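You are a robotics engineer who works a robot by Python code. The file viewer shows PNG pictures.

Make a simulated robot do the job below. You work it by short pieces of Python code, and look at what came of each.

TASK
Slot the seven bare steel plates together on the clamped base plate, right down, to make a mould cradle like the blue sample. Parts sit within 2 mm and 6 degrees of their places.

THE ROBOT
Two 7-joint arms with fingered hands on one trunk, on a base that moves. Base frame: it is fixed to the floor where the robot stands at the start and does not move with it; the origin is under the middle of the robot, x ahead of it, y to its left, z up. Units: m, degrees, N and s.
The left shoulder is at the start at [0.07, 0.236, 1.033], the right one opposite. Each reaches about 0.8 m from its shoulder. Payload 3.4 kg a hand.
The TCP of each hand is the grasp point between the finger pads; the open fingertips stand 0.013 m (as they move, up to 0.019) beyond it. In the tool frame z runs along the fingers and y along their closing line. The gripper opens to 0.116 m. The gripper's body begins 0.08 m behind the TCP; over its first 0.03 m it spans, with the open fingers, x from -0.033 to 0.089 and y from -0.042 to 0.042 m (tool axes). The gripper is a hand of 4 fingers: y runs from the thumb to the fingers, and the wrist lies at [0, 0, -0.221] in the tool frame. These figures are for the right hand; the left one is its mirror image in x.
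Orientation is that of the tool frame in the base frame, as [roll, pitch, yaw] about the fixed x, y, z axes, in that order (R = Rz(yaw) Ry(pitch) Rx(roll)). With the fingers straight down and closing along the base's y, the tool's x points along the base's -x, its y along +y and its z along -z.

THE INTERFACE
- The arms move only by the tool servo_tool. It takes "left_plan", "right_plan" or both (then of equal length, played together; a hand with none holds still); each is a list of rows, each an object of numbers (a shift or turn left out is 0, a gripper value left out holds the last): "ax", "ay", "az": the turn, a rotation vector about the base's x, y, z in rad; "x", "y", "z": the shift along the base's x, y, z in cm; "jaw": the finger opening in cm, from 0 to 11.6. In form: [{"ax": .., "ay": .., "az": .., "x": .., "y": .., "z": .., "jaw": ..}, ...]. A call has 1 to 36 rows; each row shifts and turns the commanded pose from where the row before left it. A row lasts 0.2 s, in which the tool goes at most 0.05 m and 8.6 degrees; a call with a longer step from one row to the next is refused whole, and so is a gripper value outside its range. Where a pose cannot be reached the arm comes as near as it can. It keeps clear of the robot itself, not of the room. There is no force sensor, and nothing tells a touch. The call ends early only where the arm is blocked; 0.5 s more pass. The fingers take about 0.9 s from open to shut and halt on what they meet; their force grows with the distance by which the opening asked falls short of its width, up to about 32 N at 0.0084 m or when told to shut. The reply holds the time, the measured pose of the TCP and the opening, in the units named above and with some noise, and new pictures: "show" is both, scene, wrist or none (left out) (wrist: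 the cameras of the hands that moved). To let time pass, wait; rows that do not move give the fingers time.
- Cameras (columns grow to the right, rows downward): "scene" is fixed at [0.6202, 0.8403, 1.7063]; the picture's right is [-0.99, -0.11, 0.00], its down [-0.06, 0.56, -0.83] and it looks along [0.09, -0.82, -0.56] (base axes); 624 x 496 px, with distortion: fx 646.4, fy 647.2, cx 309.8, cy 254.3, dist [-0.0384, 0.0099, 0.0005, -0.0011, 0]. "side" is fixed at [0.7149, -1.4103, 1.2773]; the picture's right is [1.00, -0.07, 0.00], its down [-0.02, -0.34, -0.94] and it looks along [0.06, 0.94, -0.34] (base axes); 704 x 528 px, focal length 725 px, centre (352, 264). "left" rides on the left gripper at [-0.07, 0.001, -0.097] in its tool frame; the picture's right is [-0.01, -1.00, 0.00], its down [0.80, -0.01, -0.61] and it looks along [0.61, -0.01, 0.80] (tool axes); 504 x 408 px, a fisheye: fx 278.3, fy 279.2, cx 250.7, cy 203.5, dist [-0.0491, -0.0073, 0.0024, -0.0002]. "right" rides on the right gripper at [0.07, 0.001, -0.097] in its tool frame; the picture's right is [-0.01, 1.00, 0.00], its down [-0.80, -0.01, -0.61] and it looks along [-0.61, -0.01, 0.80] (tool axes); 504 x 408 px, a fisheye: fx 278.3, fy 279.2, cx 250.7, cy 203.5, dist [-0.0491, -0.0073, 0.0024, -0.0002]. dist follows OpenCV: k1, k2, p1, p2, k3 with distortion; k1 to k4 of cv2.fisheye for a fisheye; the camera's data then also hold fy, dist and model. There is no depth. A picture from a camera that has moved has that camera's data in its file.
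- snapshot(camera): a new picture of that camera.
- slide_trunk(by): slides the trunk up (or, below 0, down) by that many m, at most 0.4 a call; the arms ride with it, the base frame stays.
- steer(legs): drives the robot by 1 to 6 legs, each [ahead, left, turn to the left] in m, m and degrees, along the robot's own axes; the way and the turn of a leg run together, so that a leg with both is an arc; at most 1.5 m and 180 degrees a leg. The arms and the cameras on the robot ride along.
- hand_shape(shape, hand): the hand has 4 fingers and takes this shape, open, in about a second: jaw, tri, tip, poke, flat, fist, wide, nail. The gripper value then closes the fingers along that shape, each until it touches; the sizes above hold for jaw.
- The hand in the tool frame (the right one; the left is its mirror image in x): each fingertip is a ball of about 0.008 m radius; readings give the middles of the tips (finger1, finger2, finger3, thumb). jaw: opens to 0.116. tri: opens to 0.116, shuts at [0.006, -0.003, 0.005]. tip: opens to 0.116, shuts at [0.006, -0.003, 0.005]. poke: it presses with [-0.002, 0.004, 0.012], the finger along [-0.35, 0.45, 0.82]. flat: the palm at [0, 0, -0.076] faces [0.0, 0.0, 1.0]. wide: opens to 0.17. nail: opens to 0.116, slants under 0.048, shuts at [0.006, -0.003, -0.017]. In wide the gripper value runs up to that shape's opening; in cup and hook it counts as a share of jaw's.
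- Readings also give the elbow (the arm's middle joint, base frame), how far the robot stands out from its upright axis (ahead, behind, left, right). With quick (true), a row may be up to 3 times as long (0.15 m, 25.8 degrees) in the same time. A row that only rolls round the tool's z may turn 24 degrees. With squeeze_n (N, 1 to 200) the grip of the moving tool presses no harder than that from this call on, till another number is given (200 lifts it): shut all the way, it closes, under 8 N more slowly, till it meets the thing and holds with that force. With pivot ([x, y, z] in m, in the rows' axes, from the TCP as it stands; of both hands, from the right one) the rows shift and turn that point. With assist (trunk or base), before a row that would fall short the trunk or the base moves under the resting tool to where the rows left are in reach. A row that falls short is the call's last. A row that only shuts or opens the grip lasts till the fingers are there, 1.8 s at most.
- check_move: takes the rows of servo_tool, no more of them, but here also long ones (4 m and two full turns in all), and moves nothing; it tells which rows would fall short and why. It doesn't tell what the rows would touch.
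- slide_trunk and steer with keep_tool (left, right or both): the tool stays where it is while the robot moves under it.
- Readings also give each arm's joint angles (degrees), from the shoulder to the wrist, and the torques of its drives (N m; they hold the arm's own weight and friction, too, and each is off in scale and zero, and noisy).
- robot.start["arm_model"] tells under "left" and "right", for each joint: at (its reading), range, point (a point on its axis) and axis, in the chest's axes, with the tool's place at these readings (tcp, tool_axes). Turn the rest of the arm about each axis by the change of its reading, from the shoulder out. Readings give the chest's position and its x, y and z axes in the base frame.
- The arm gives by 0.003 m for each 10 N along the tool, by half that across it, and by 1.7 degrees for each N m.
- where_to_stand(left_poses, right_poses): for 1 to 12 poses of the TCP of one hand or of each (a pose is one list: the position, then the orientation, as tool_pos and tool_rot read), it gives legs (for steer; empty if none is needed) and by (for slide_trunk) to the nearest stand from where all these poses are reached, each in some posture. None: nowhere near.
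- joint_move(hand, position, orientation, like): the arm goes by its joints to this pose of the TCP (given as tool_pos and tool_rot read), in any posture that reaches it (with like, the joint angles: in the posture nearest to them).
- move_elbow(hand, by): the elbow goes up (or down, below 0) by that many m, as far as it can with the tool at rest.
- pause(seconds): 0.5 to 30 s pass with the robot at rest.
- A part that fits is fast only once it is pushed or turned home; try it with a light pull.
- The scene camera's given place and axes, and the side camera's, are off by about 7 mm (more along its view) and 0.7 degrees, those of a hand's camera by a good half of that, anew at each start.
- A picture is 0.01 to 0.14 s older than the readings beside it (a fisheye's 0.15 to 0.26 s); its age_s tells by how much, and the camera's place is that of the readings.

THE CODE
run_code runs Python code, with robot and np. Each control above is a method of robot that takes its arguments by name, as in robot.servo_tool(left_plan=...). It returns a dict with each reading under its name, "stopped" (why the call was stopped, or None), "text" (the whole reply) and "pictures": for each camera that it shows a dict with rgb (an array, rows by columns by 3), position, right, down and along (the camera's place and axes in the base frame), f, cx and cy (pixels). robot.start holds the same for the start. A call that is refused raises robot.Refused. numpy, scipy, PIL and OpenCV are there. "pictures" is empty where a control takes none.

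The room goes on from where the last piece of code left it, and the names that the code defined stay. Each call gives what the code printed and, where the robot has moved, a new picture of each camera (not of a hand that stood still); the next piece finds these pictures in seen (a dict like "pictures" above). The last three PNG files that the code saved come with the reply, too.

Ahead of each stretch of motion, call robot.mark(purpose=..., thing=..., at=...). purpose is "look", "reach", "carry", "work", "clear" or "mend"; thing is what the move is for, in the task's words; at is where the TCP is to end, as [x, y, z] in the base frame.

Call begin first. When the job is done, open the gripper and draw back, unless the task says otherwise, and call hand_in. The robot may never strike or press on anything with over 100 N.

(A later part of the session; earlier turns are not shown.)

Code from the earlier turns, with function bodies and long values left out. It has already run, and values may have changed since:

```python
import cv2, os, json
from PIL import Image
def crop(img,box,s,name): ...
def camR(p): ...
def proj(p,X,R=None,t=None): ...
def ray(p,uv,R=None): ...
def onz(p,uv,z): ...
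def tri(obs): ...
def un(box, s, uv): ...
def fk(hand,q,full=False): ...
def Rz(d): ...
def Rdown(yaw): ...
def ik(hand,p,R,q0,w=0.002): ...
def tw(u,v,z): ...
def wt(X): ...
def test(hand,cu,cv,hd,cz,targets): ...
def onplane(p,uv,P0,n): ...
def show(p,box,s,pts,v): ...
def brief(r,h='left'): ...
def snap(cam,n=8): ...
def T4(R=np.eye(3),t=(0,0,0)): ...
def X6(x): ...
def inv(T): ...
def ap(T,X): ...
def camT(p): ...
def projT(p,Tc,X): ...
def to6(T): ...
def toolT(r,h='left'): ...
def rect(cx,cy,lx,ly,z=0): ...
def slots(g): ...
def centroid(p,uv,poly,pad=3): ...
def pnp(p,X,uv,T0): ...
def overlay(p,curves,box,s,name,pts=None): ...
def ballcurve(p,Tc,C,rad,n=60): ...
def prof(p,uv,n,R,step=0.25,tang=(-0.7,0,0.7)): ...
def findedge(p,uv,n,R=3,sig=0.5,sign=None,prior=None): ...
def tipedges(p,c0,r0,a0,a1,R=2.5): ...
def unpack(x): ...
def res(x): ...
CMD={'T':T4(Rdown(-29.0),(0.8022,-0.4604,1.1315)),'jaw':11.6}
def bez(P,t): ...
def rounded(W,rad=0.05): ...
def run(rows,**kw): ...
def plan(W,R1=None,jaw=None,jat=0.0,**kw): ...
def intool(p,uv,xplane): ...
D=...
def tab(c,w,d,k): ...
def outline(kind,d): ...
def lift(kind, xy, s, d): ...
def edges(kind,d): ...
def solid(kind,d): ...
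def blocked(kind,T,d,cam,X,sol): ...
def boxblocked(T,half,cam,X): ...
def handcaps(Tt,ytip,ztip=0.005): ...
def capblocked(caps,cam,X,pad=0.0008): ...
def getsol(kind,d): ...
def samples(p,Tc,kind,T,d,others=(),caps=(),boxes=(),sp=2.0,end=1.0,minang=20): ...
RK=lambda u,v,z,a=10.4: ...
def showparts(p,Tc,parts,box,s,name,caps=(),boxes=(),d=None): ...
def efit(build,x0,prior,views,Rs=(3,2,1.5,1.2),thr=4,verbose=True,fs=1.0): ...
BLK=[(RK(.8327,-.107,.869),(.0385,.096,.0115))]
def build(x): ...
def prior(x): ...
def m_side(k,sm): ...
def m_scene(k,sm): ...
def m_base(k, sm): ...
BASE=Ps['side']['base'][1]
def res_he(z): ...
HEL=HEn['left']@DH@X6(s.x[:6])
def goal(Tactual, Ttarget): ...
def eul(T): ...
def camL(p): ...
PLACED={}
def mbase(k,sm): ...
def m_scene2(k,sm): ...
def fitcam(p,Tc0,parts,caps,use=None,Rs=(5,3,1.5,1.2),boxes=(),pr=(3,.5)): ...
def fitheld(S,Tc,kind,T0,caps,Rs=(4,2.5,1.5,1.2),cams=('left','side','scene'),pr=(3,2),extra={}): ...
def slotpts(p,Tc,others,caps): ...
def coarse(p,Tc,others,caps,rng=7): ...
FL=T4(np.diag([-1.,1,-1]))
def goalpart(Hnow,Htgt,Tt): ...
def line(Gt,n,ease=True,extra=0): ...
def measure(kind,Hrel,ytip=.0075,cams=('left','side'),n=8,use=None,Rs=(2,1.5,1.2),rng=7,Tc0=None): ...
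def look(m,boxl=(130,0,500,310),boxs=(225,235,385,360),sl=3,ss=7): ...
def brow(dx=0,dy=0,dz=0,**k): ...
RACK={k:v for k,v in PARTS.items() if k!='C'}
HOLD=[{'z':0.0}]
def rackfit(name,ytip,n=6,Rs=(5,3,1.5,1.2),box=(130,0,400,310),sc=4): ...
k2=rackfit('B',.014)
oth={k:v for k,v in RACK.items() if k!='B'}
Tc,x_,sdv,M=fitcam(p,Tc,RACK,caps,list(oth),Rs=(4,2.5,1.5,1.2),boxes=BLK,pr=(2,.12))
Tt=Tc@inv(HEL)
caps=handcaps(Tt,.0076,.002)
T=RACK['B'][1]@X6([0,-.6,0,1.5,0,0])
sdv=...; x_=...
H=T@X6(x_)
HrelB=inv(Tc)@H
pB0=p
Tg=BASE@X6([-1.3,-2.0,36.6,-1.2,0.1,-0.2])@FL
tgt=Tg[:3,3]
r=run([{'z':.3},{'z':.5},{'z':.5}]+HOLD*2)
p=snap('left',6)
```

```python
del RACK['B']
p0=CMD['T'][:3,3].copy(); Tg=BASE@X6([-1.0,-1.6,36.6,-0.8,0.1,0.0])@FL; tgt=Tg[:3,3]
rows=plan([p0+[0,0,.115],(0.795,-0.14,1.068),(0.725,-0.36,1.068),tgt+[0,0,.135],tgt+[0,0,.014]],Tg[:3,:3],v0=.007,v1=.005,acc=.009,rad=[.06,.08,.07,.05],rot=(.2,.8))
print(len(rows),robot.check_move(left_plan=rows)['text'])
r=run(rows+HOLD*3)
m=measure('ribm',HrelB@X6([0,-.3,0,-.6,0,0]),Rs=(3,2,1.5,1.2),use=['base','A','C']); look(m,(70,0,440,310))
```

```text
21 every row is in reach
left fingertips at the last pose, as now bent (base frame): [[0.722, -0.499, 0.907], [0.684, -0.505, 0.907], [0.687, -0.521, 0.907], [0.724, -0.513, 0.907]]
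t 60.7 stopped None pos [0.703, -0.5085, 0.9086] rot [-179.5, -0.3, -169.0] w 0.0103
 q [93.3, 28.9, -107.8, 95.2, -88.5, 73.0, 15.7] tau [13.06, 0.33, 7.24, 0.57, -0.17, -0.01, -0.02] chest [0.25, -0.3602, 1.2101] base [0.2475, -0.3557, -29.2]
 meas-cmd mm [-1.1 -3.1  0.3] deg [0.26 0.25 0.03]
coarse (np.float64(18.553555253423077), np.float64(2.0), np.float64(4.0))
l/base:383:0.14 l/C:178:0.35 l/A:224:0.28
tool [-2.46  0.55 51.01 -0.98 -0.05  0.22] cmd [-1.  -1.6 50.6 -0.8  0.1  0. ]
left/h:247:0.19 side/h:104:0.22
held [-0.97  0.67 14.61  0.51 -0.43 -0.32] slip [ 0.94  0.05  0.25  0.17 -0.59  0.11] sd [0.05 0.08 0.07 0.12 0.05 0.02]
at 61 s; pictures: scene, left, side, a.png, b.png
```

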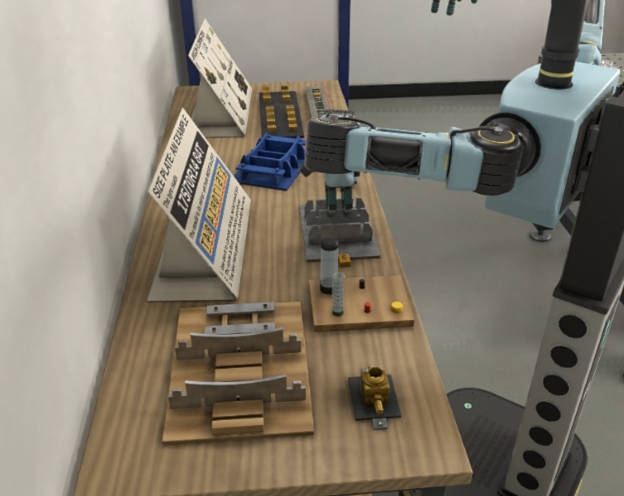

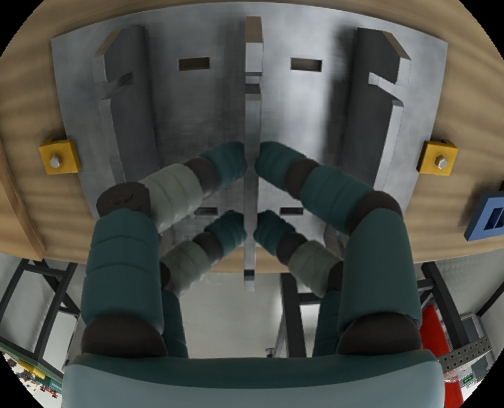

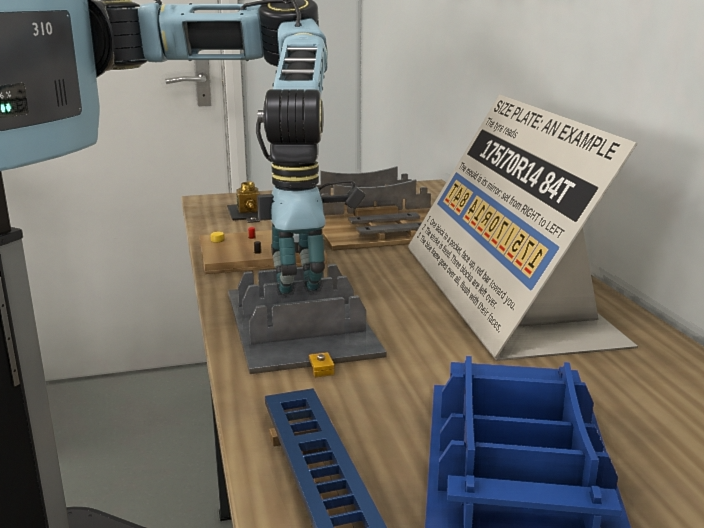

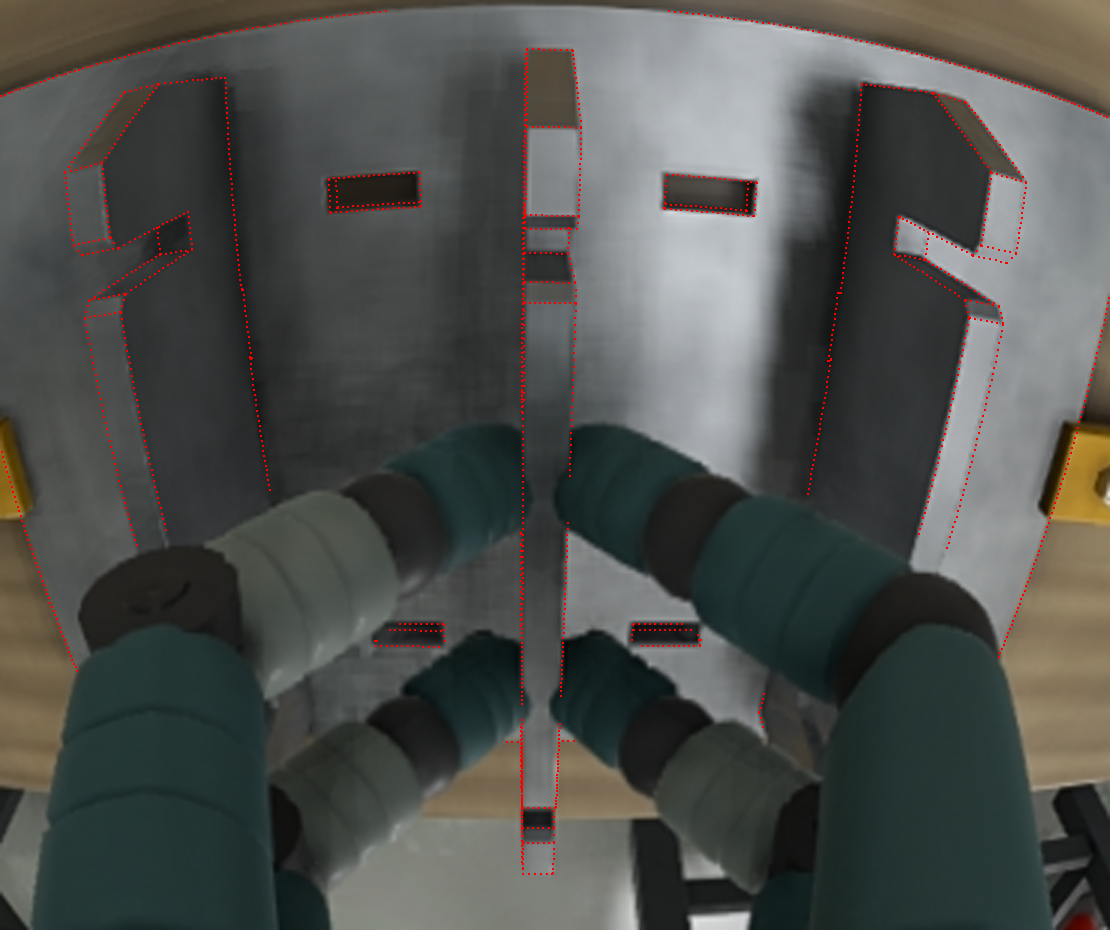

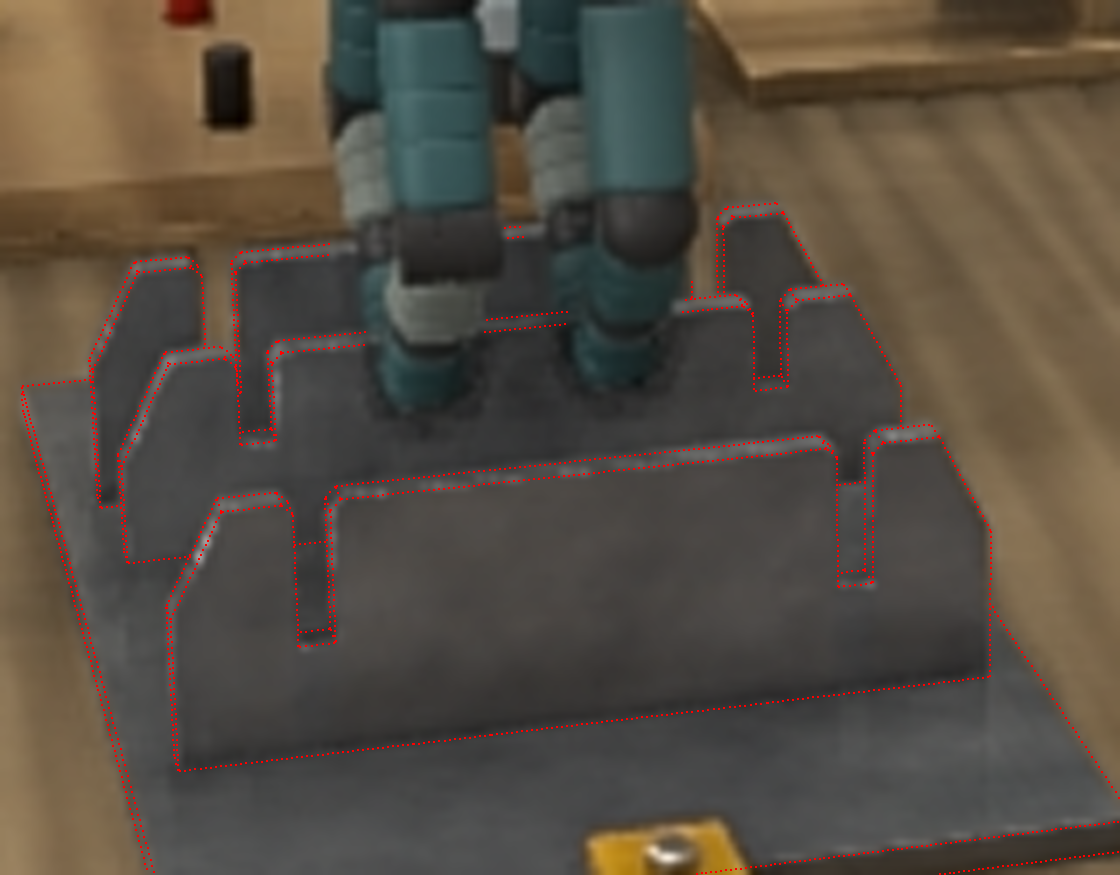

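```python
Gt=goalpart(m['H'],BASE@X6([0,0,7.0,0.3,-.1,0]),m['Tt'])
r=run(line(Gt,3,extra=3))
m=measure('ribm',m['Hrel'],use=['base']); look(m,(140,0,370,230),sl=5)
```

```text
t 62.0 stopped None pos [0.7054, -0.5103, 0.9005] rot [-179.2, -0.3, -168.5] w 0.0107
 q [92.3, 28.8, -108.1, 94.4, -89.2, 71.9, 15.7] tau [13.13, -0.31, 6.97, 0.17, -0.17, -0.02, -0.05] chest [0.2498, -0.3601, 1.2101] base [0.2475, -0.3557, -29.2]
 meas-cmd mm [ 0.  -4.6 -0.2] deg [ 0.23 -0.08  0.21]
coarse (np.float64(19.009968524309734), np.float64(1.0), np.float64(4.0))
l/base:460:0.13
tool [-0.12 -0.54 42.69 -1.02  0.25  0.75] cmd [ 0.17 -2.14 43.   -1.01  0.42  0.32]
left/h:420:0.28 side/h:104:0.18
held [ 1.03 -0.87  6.25 -0.1   0.03  0.04] slip [-0.15 -0.44 -0.03 -0.58  0.15 -0.17] sd [0.06 0.02 0.07 0.04 0.06 0.01]
at 62 s; pictures: scene, left, side, a.png, b.png
```

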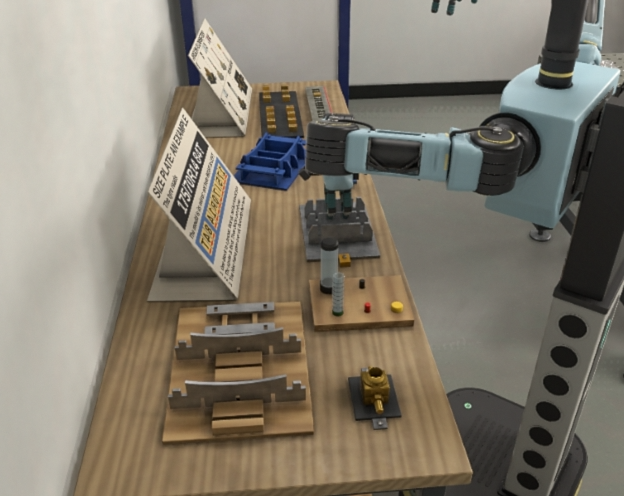

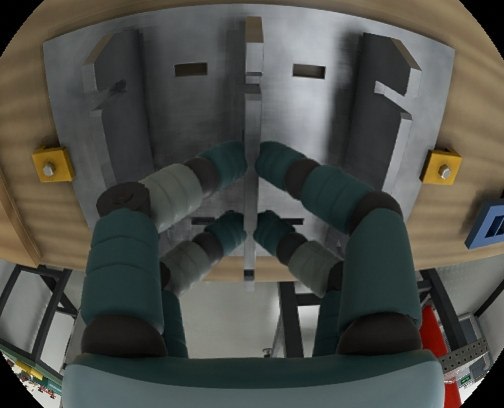

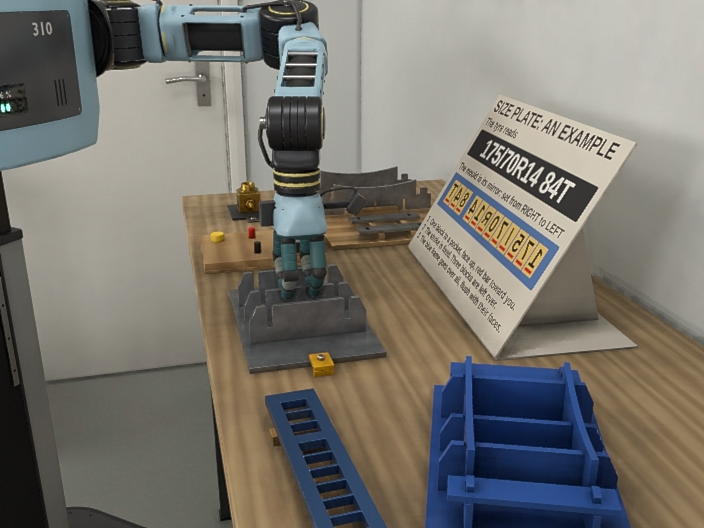

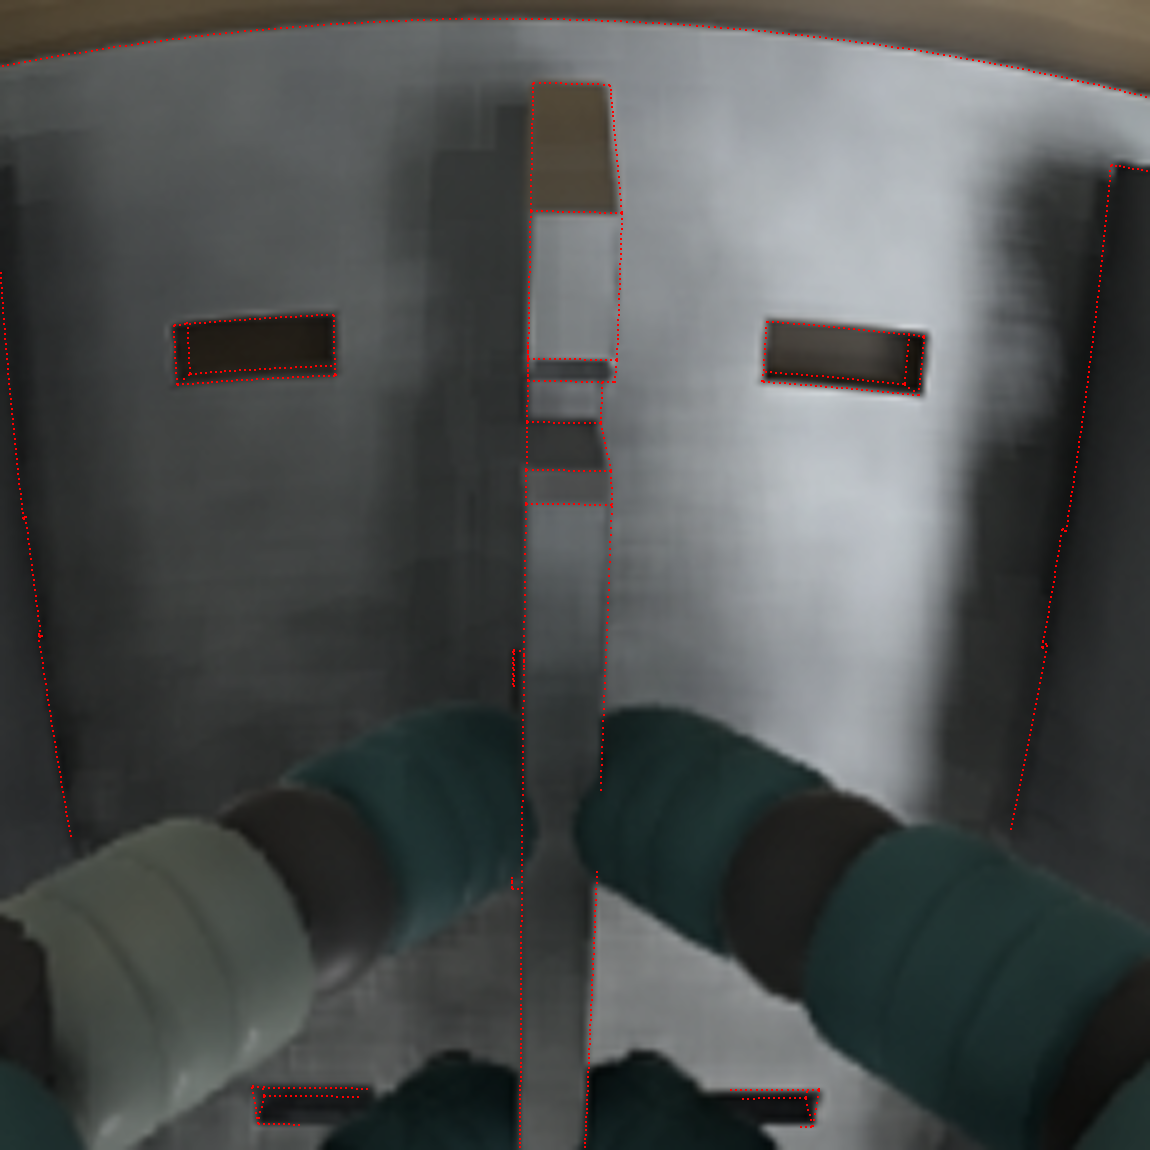

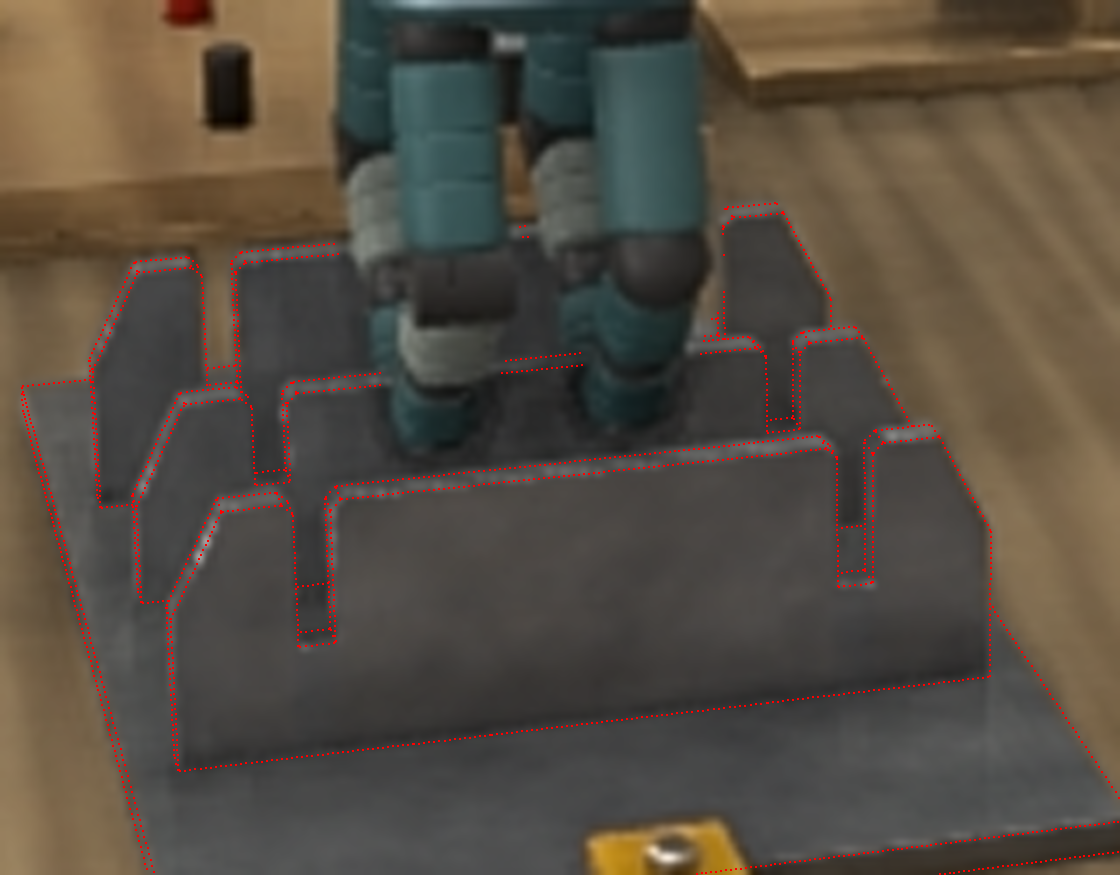

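```python
_samples=samples
def samples(*a,**k):
    sm=_samples(*a,**k); ok=np.maximum(sm['f0'],sm['f1'])>0.03
    return {q:v[ok] for q,v in sm.items()}
for d_ in ([0,0,0,0,0,0],[0,.4,0,.6,0,0.15]):
    H_,x_,sdv,M=fitheld(m['S'],m['Tc'],'ribm',m['H']@X6(d_),m['caps'],Rs=(1.5,1.2,1),cams=('left','side')); print(to6(inv(BASE)@H_),sdv)
```

```text
left/h:293:0.26 side/h:96:0.16
[ 1.0654 -0.1851  6.2905  0.9096  0.0045  0.0487] [0.0534 0.1079 0.0644 0.1559 0.0546 0.0202]
left/h:289:0.26 side/h:96:0.16
[ 1.0633 -0.1774  6.2886  0.9029  0.0059  0.0358] [0.0538 0.1074 0.0645 0.1545 0.0548 0.0207]
at 62 s; pictures: none, as the robot has not moved
```

```python
HrelB=inv(m['Tc'])@H_
robot.mark(purpose='work',thing='low middle steel cross plate',at=[float(a) for a in tgt])
r=run([brow(dy=.15,dx=-.6,dz=-.3),brow(dz=-1.),brow(dz=-2.)]+HOLD*3)
m=measure('ribm',HrelB,use=['base']); look(m,(140,0,370,230),sl=5)
```

```text
t 63.3 stopped None pos [0.7045, -0.5093, 0.8984] rot [-179.2, -0.3, -168.6] w 0.0107
 q [92.1, 28.7, -108.3, 94.4, -89.4, 71.7, 15.8] tau [12.67, 0.11, 6.8, 0.21, -0.24, -0.13, 0.01] chest [0.2499, -0.3602, 1.2101] base [0.2475, -0.3557, -29.2]
 meas-cmd mm [-0.3 -3.7  1. ] deg [ 0.23 -0.08  0.11]
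coarse (np.float64(18.689442533294663), np.float64(1.5), np.float64(3.0))
l/base:418:0.12
tool [-0.73 -0.23 40.   -1.01  0.18  0.74] cmd [-0.43 -1.99 39.7  -1.01  0.42  0.32]
left/h:293:0.31 side/h:95:0.17
held [ 0.46  0.2   3.59  0.93 -0.02 -0.05] slip [-0.03  0.06 -0.    0.02  0.05 -0.08] sd [0.05 0.11 0.07 0.15 0.06 0.02]
at 63 s; pictures: scene, side, a.png, b.png
```

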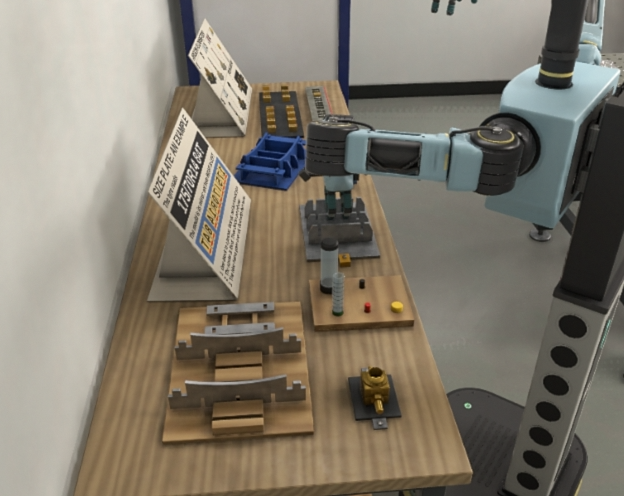

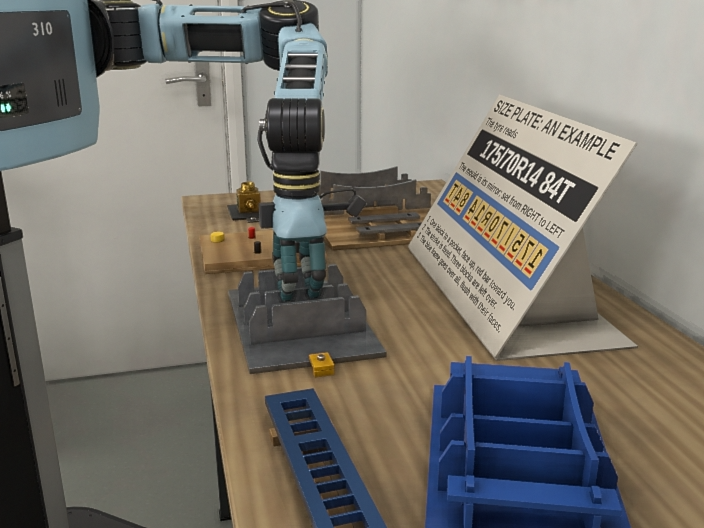

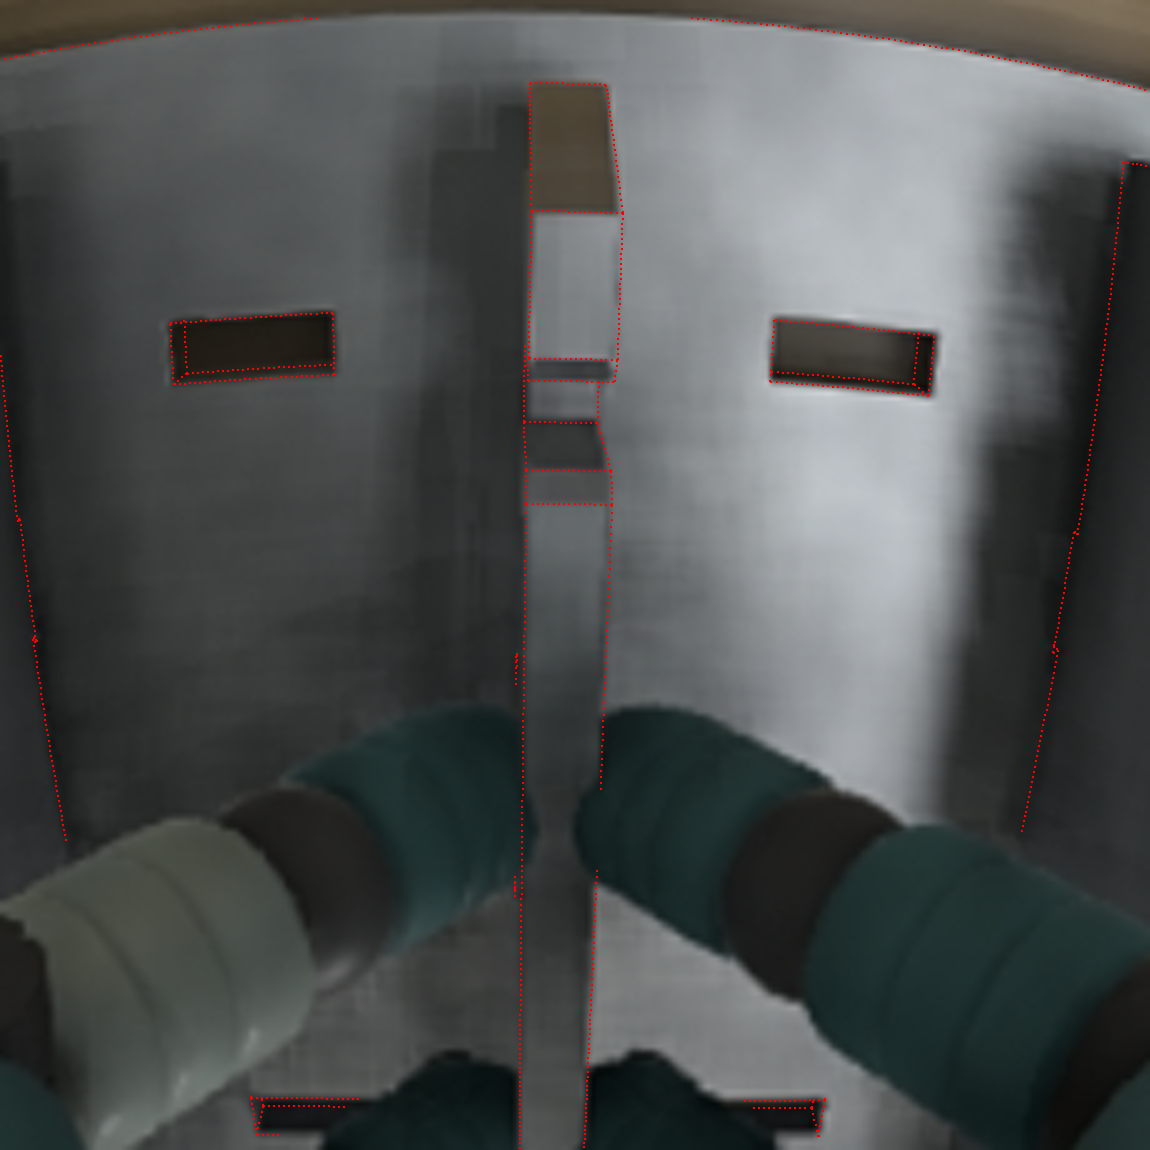

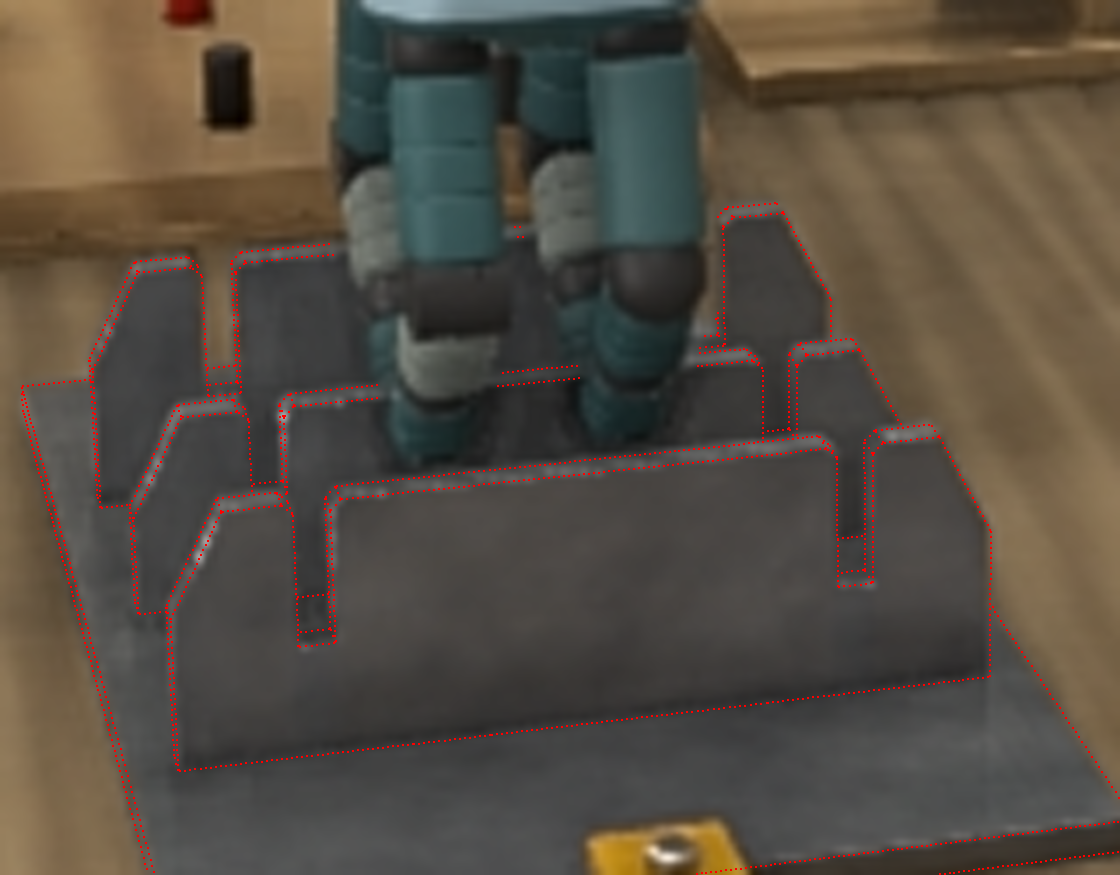

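```python
r=run([brow(dx=-.3,dy=.2,dz=-2),brow(dz=-2.5),brow(dz=-2.2)]+HOLD*3)
m=measure('ribm',HrelB,use=['base']); look(m,(140,0,370,230),sl=5)
```

```text
t 64.6 stopped None pos [0.7045, -0.5094, 0.895] rot [-179.1, -0.3, -168.5] w 0.0108
 q [91.6, 28.6, -108.4, 93.9, -89.7, 71.3, 15.6] tau [10.38, 0.06, 4.22, -0.56, -0.46, -0.02, -0.05] chest [0.2487, -0.3576, 1.211] base [0.2475, -0.3557, -29.2]
 meas-cmd mm [ 0.1 -3.9  4.3] deg [ 0.14 -0.1   0.21]
coarse (np.float64(17.73008546465918), np.float64(2.0), np.float64(4.0))
l/base:420:0.12
tool [-0.85 -0.07 36.21 -1.06  0.15  0.76] cmd [-0.73 -1.79 33.   -1.01  0.42  0.32]
left/h:294:0.29 side/h:98:0.16
held [0.33 0.53 0.24 1.29 0.05 0.07] slip [-0.07  0.28  0.42  0.42  0.15  0.02] sd [0.05 0.12 0.06 0.17 0.05 0.02]
at 65 s; pictures: scene, left, side, a.png, b.png
```

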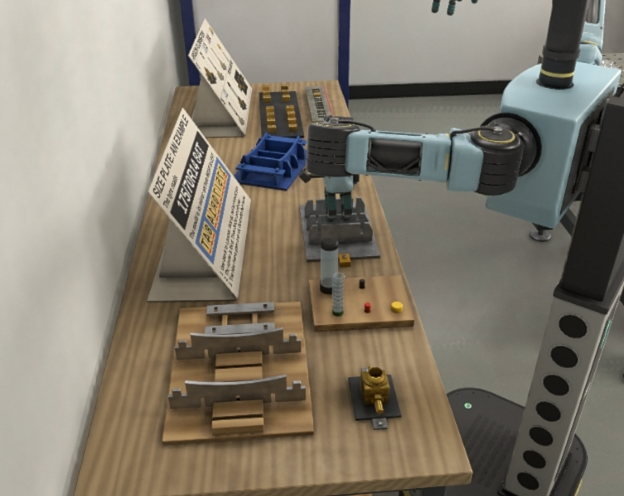

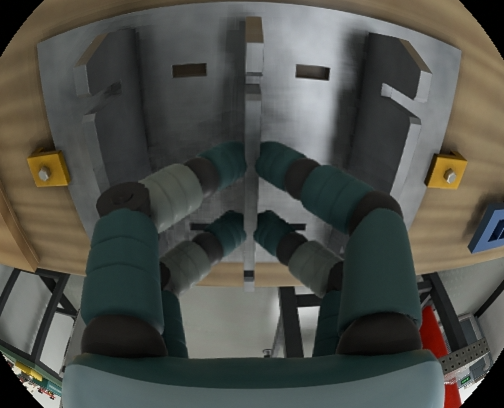

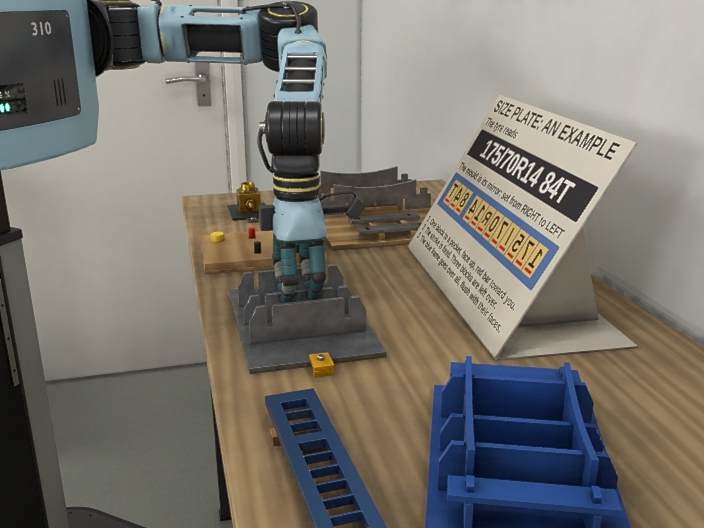

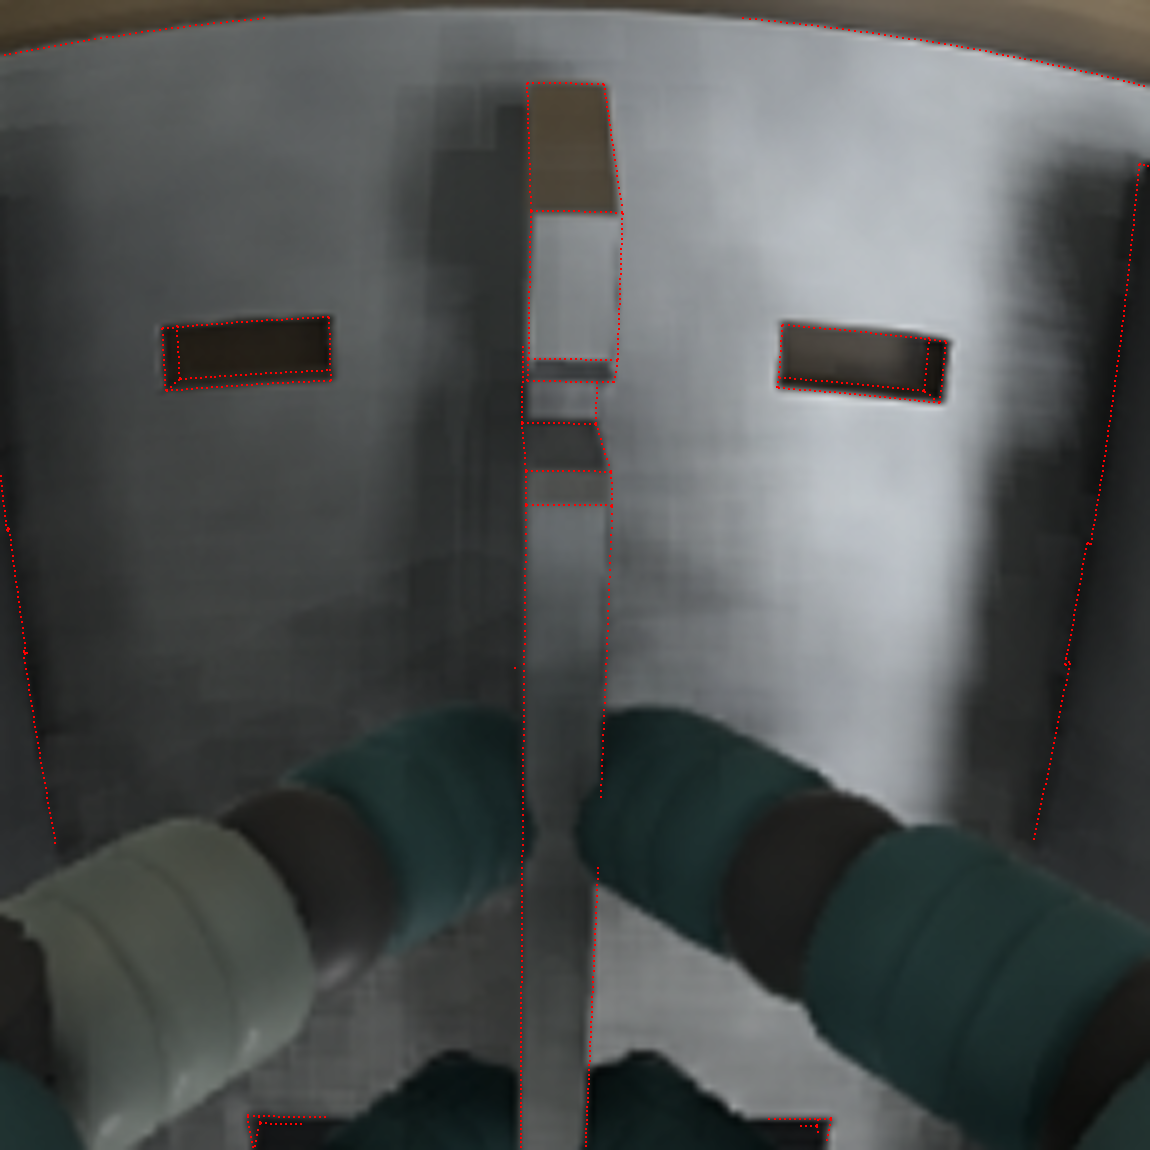

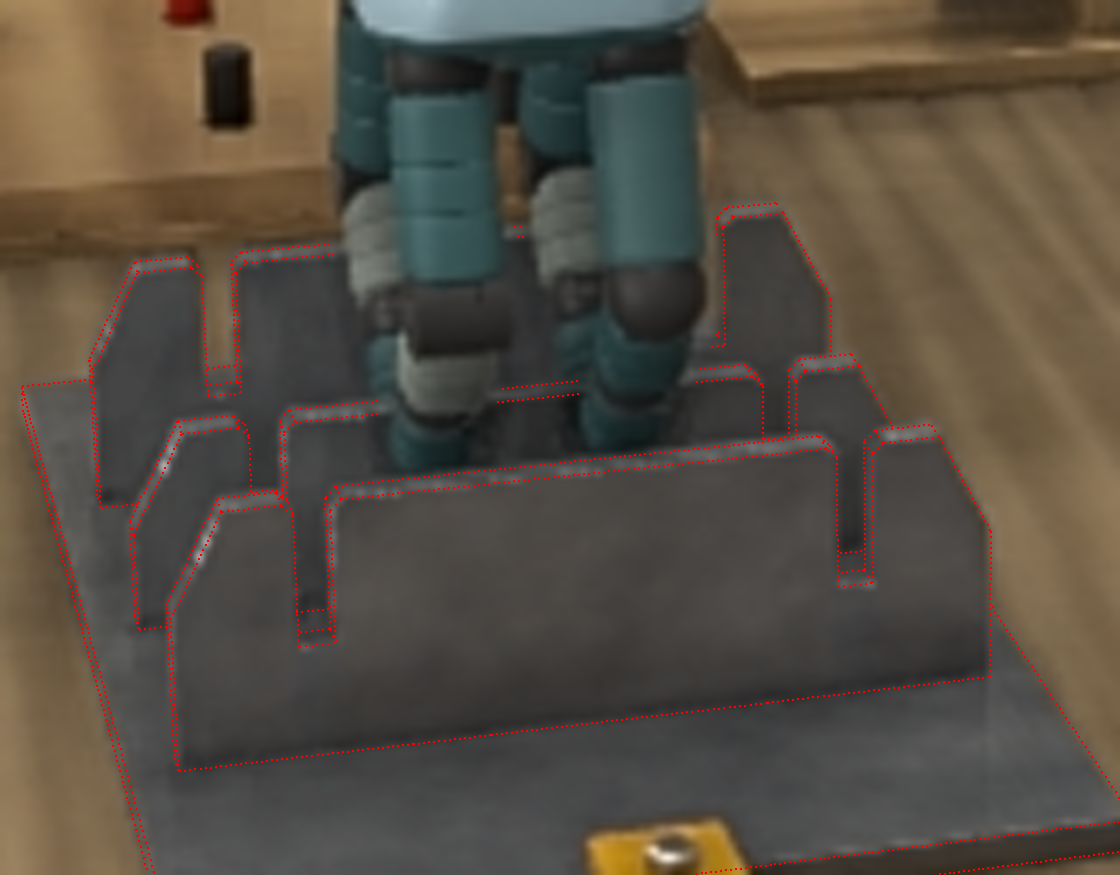

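```python
PLACED['B']=('ribm',BASE@X6([0.3,0.1,0,0,0,0]))
robot.mark(purpose='clear',thing='low middle steel cross plate',at=[float(a) for a in tgt+[0,0,.05]])
r=run([brow(dz=2.5),{'jaw':1.8}])
pK=ap(RACK['K1'][1],[0.003,0,.0415]); off=np.array([.0008,.0005,0]); p0=CMD['T'][:3,3].copy()
robot.mark(purpose='reach',thing='first long curved steel plate',at=[float(a) for a in pK])
rows=plan([p0+[0,0,.11],(0.785,-0.26,1.045),pK+off+[0,0,.13],pK+off+[0,0,.03]],Rdown(10.7),v0=.007,v1=.004,acc=.011,rad=[.07,.1,.06],rot=(.2,.8))
r=run(rows+HOLD*3)
k1=rackfit('K1',.017)
```

```text
t 65.5 stopped None pos [0.7049, -0.5082, 0.894] rot [-179.2, -0.3, -168.5] w 0.0167
 q [91.6, 28.6, -108.5, 94.2, -89.8, 71.3, 15.9] tau [11.91, -0.4, 5.75, 0.74, -0.19, -0.04, 0.0] chest [0.2492, -0.3592, 1.2108] base [0.2475, -0.3557, -29.2]
 meas-cmd mm [ 0.5 -2.7  0.8] deg [ 0.23 -0.08  0.21]
t 70.6 stopped None pos [0.8559, -0.0373, 0.9372] rot [-179.8, -0.4, -168.8] w 0.017
 q [97.6, 93.5, -105.4, 86.6, -89.8, 82.3, -56.9] tau [4.8, -2.21, 6.35, 0.65, -0.13, -0.02, -0.05] chest [0.2495, -0.3571, 1.208] base [0.2475, -0.3557, -29.2]
 meas-cmd mm [-1.5 -4.8 -2.1] deg [-0.27  0.35  0.5 ]
coarse (np.float64(5.62569247707714), np.float64(0.0), np.float64(2.5))
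l/K2:248:0.13 l/K1:265:0.47 l/T2:216:0.19 l/T1:194:0.18
cam [-0.33 -0.05  1.27 -0.    0.15 -0.06]
l/K1:261:0.32
part [ 0.28 -0.73 -0.09 -1.01  0.03 -0.26] tool in part frame [ 0.43 -1.06 69.86  0.46  0.32  0.61] cmd-actual [2.9 1.7 1.7]
at 71 s; pictures: scene, left, side, a.png
```

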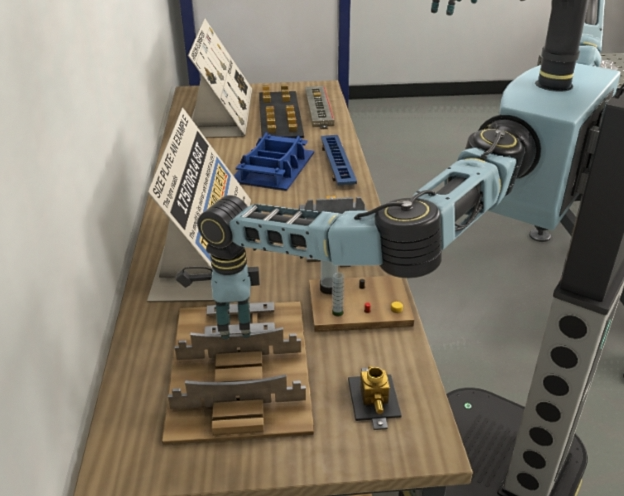

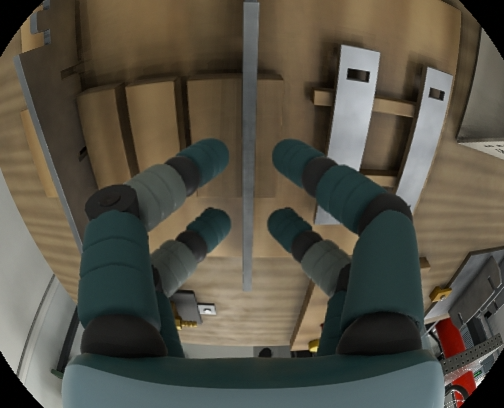

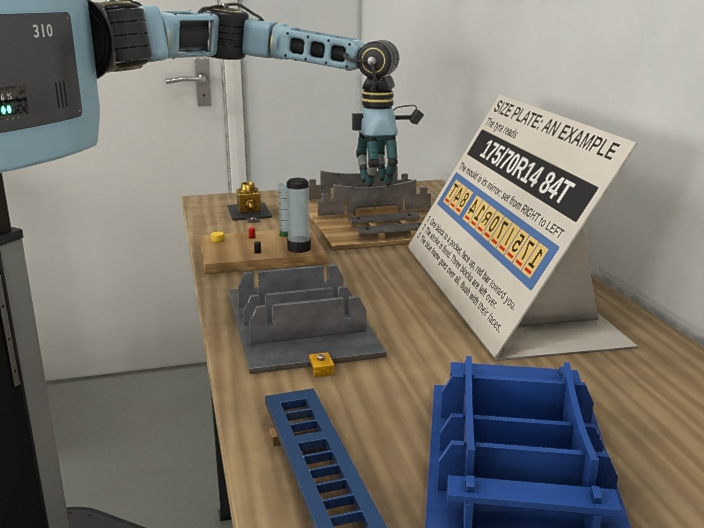

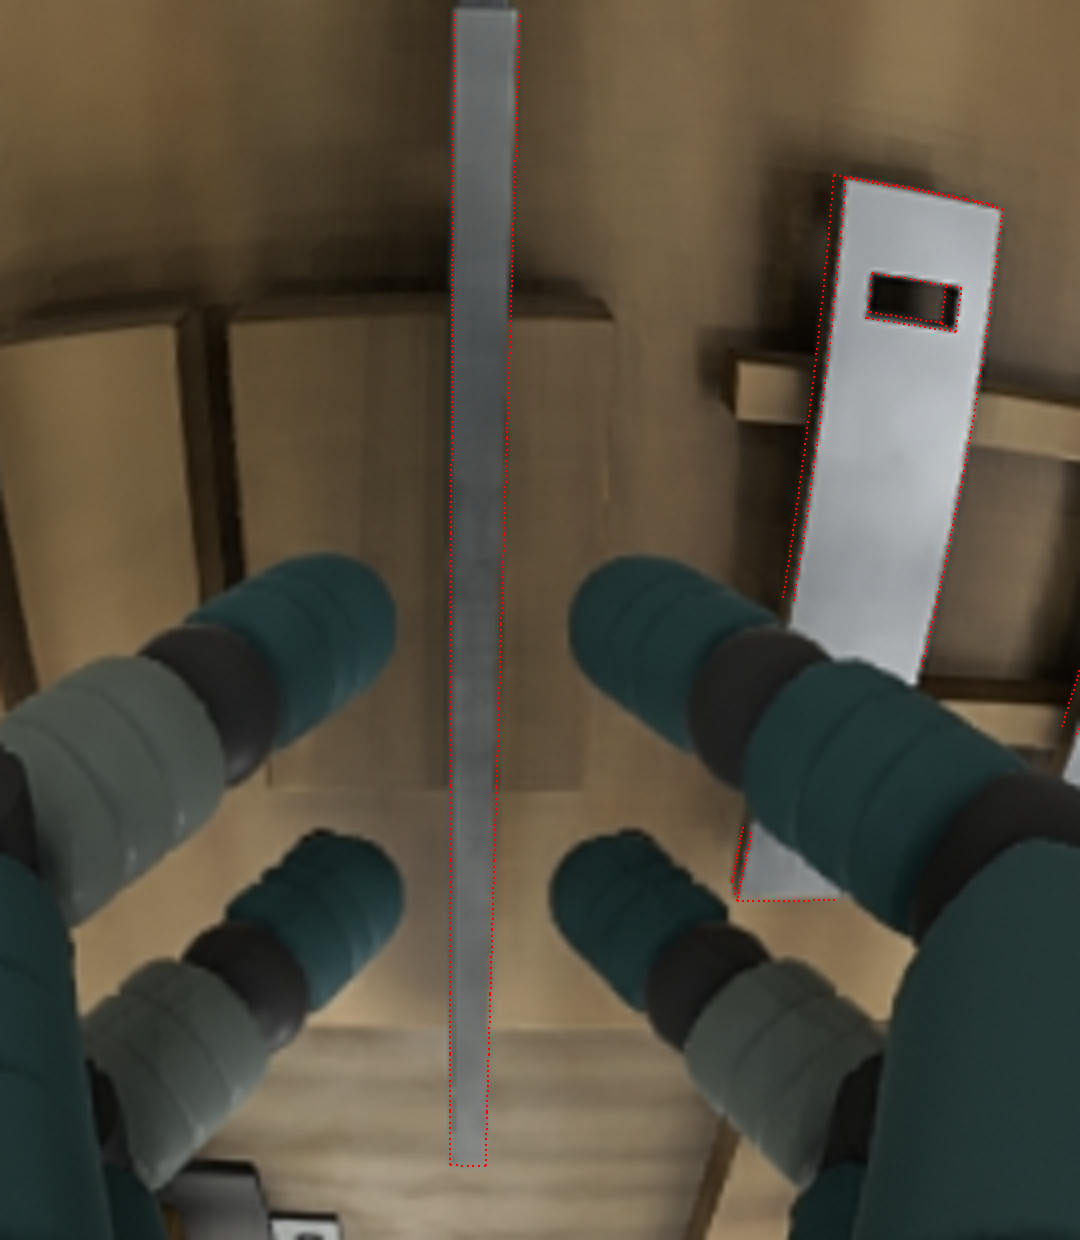

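```python
def rackrel(k,name):
    T=RACK[name][1]; top=ap(inv(T),ap(k['H'],[0,0,.05]))*1000; t6=to6(inv(T)@k['Tt']@FL); t6[1]-=top[1]; t6[0]-=top[0]; return t6
print(rackrel(k1,'K1'))
Gt=CMD['T'].copy(); Gt[:3,3]+=RACK['K1'][1][:3,:3]@np.array([2.5,0.3,-29.0])/1000; Gt[:3,:3]=Rz(-.35)@Gt[:3,:3]
r=run(line(Gt,5,extra=3))
k2=rackfit('K1',.017); print(rackrel(k2,'K1'))
```

```text
[ 0.4386 -0.7137 69.7793 -0.551   0.3578  0.3472]
t 72.3 stopped None pos [0.8593, -0.0349, 0.9104] rot [-179.9, 0.1, -169.5] w 0.017
 q [94.5, 92.1, -107.5, 84.7, -88.9, 76.7, -58.1] tau [5.46, -0.71, 6.23, 0.05, -0.07, -0.04, 0.03] chest [0.2495, -0.3571, 1.208] base [0.2475, -0.3557, -29.2]
 meas-cmd mm [-0.5 -3.4  0. ] deg [-0.08 -0.12  0.15]
coarse (np.float64(5.864159374629112), np.float64(-0.5), np.float64(0.5))
l/K2:214:0.13 l/K1:281:0.50 l/T2:210:0.20 l/T1:233:0.14
cam [-0.27  0.36  0.34  0.04  0.05 -0.15]
l/K1:296:0.52
part [-0.46 -0.73 -0.29 -0.89  0.06 -0.1 ] tool in part frame [ 4.31  0.18 42.42  0.3  -0.11 -0.06] cmd-actual [2.3 1.2 0.4]
[ 4.299   0.0555 42.1244 -0.5849 -0.0585 -0.1634]
at 72 s; pictures: scene, left, side, a.png
```

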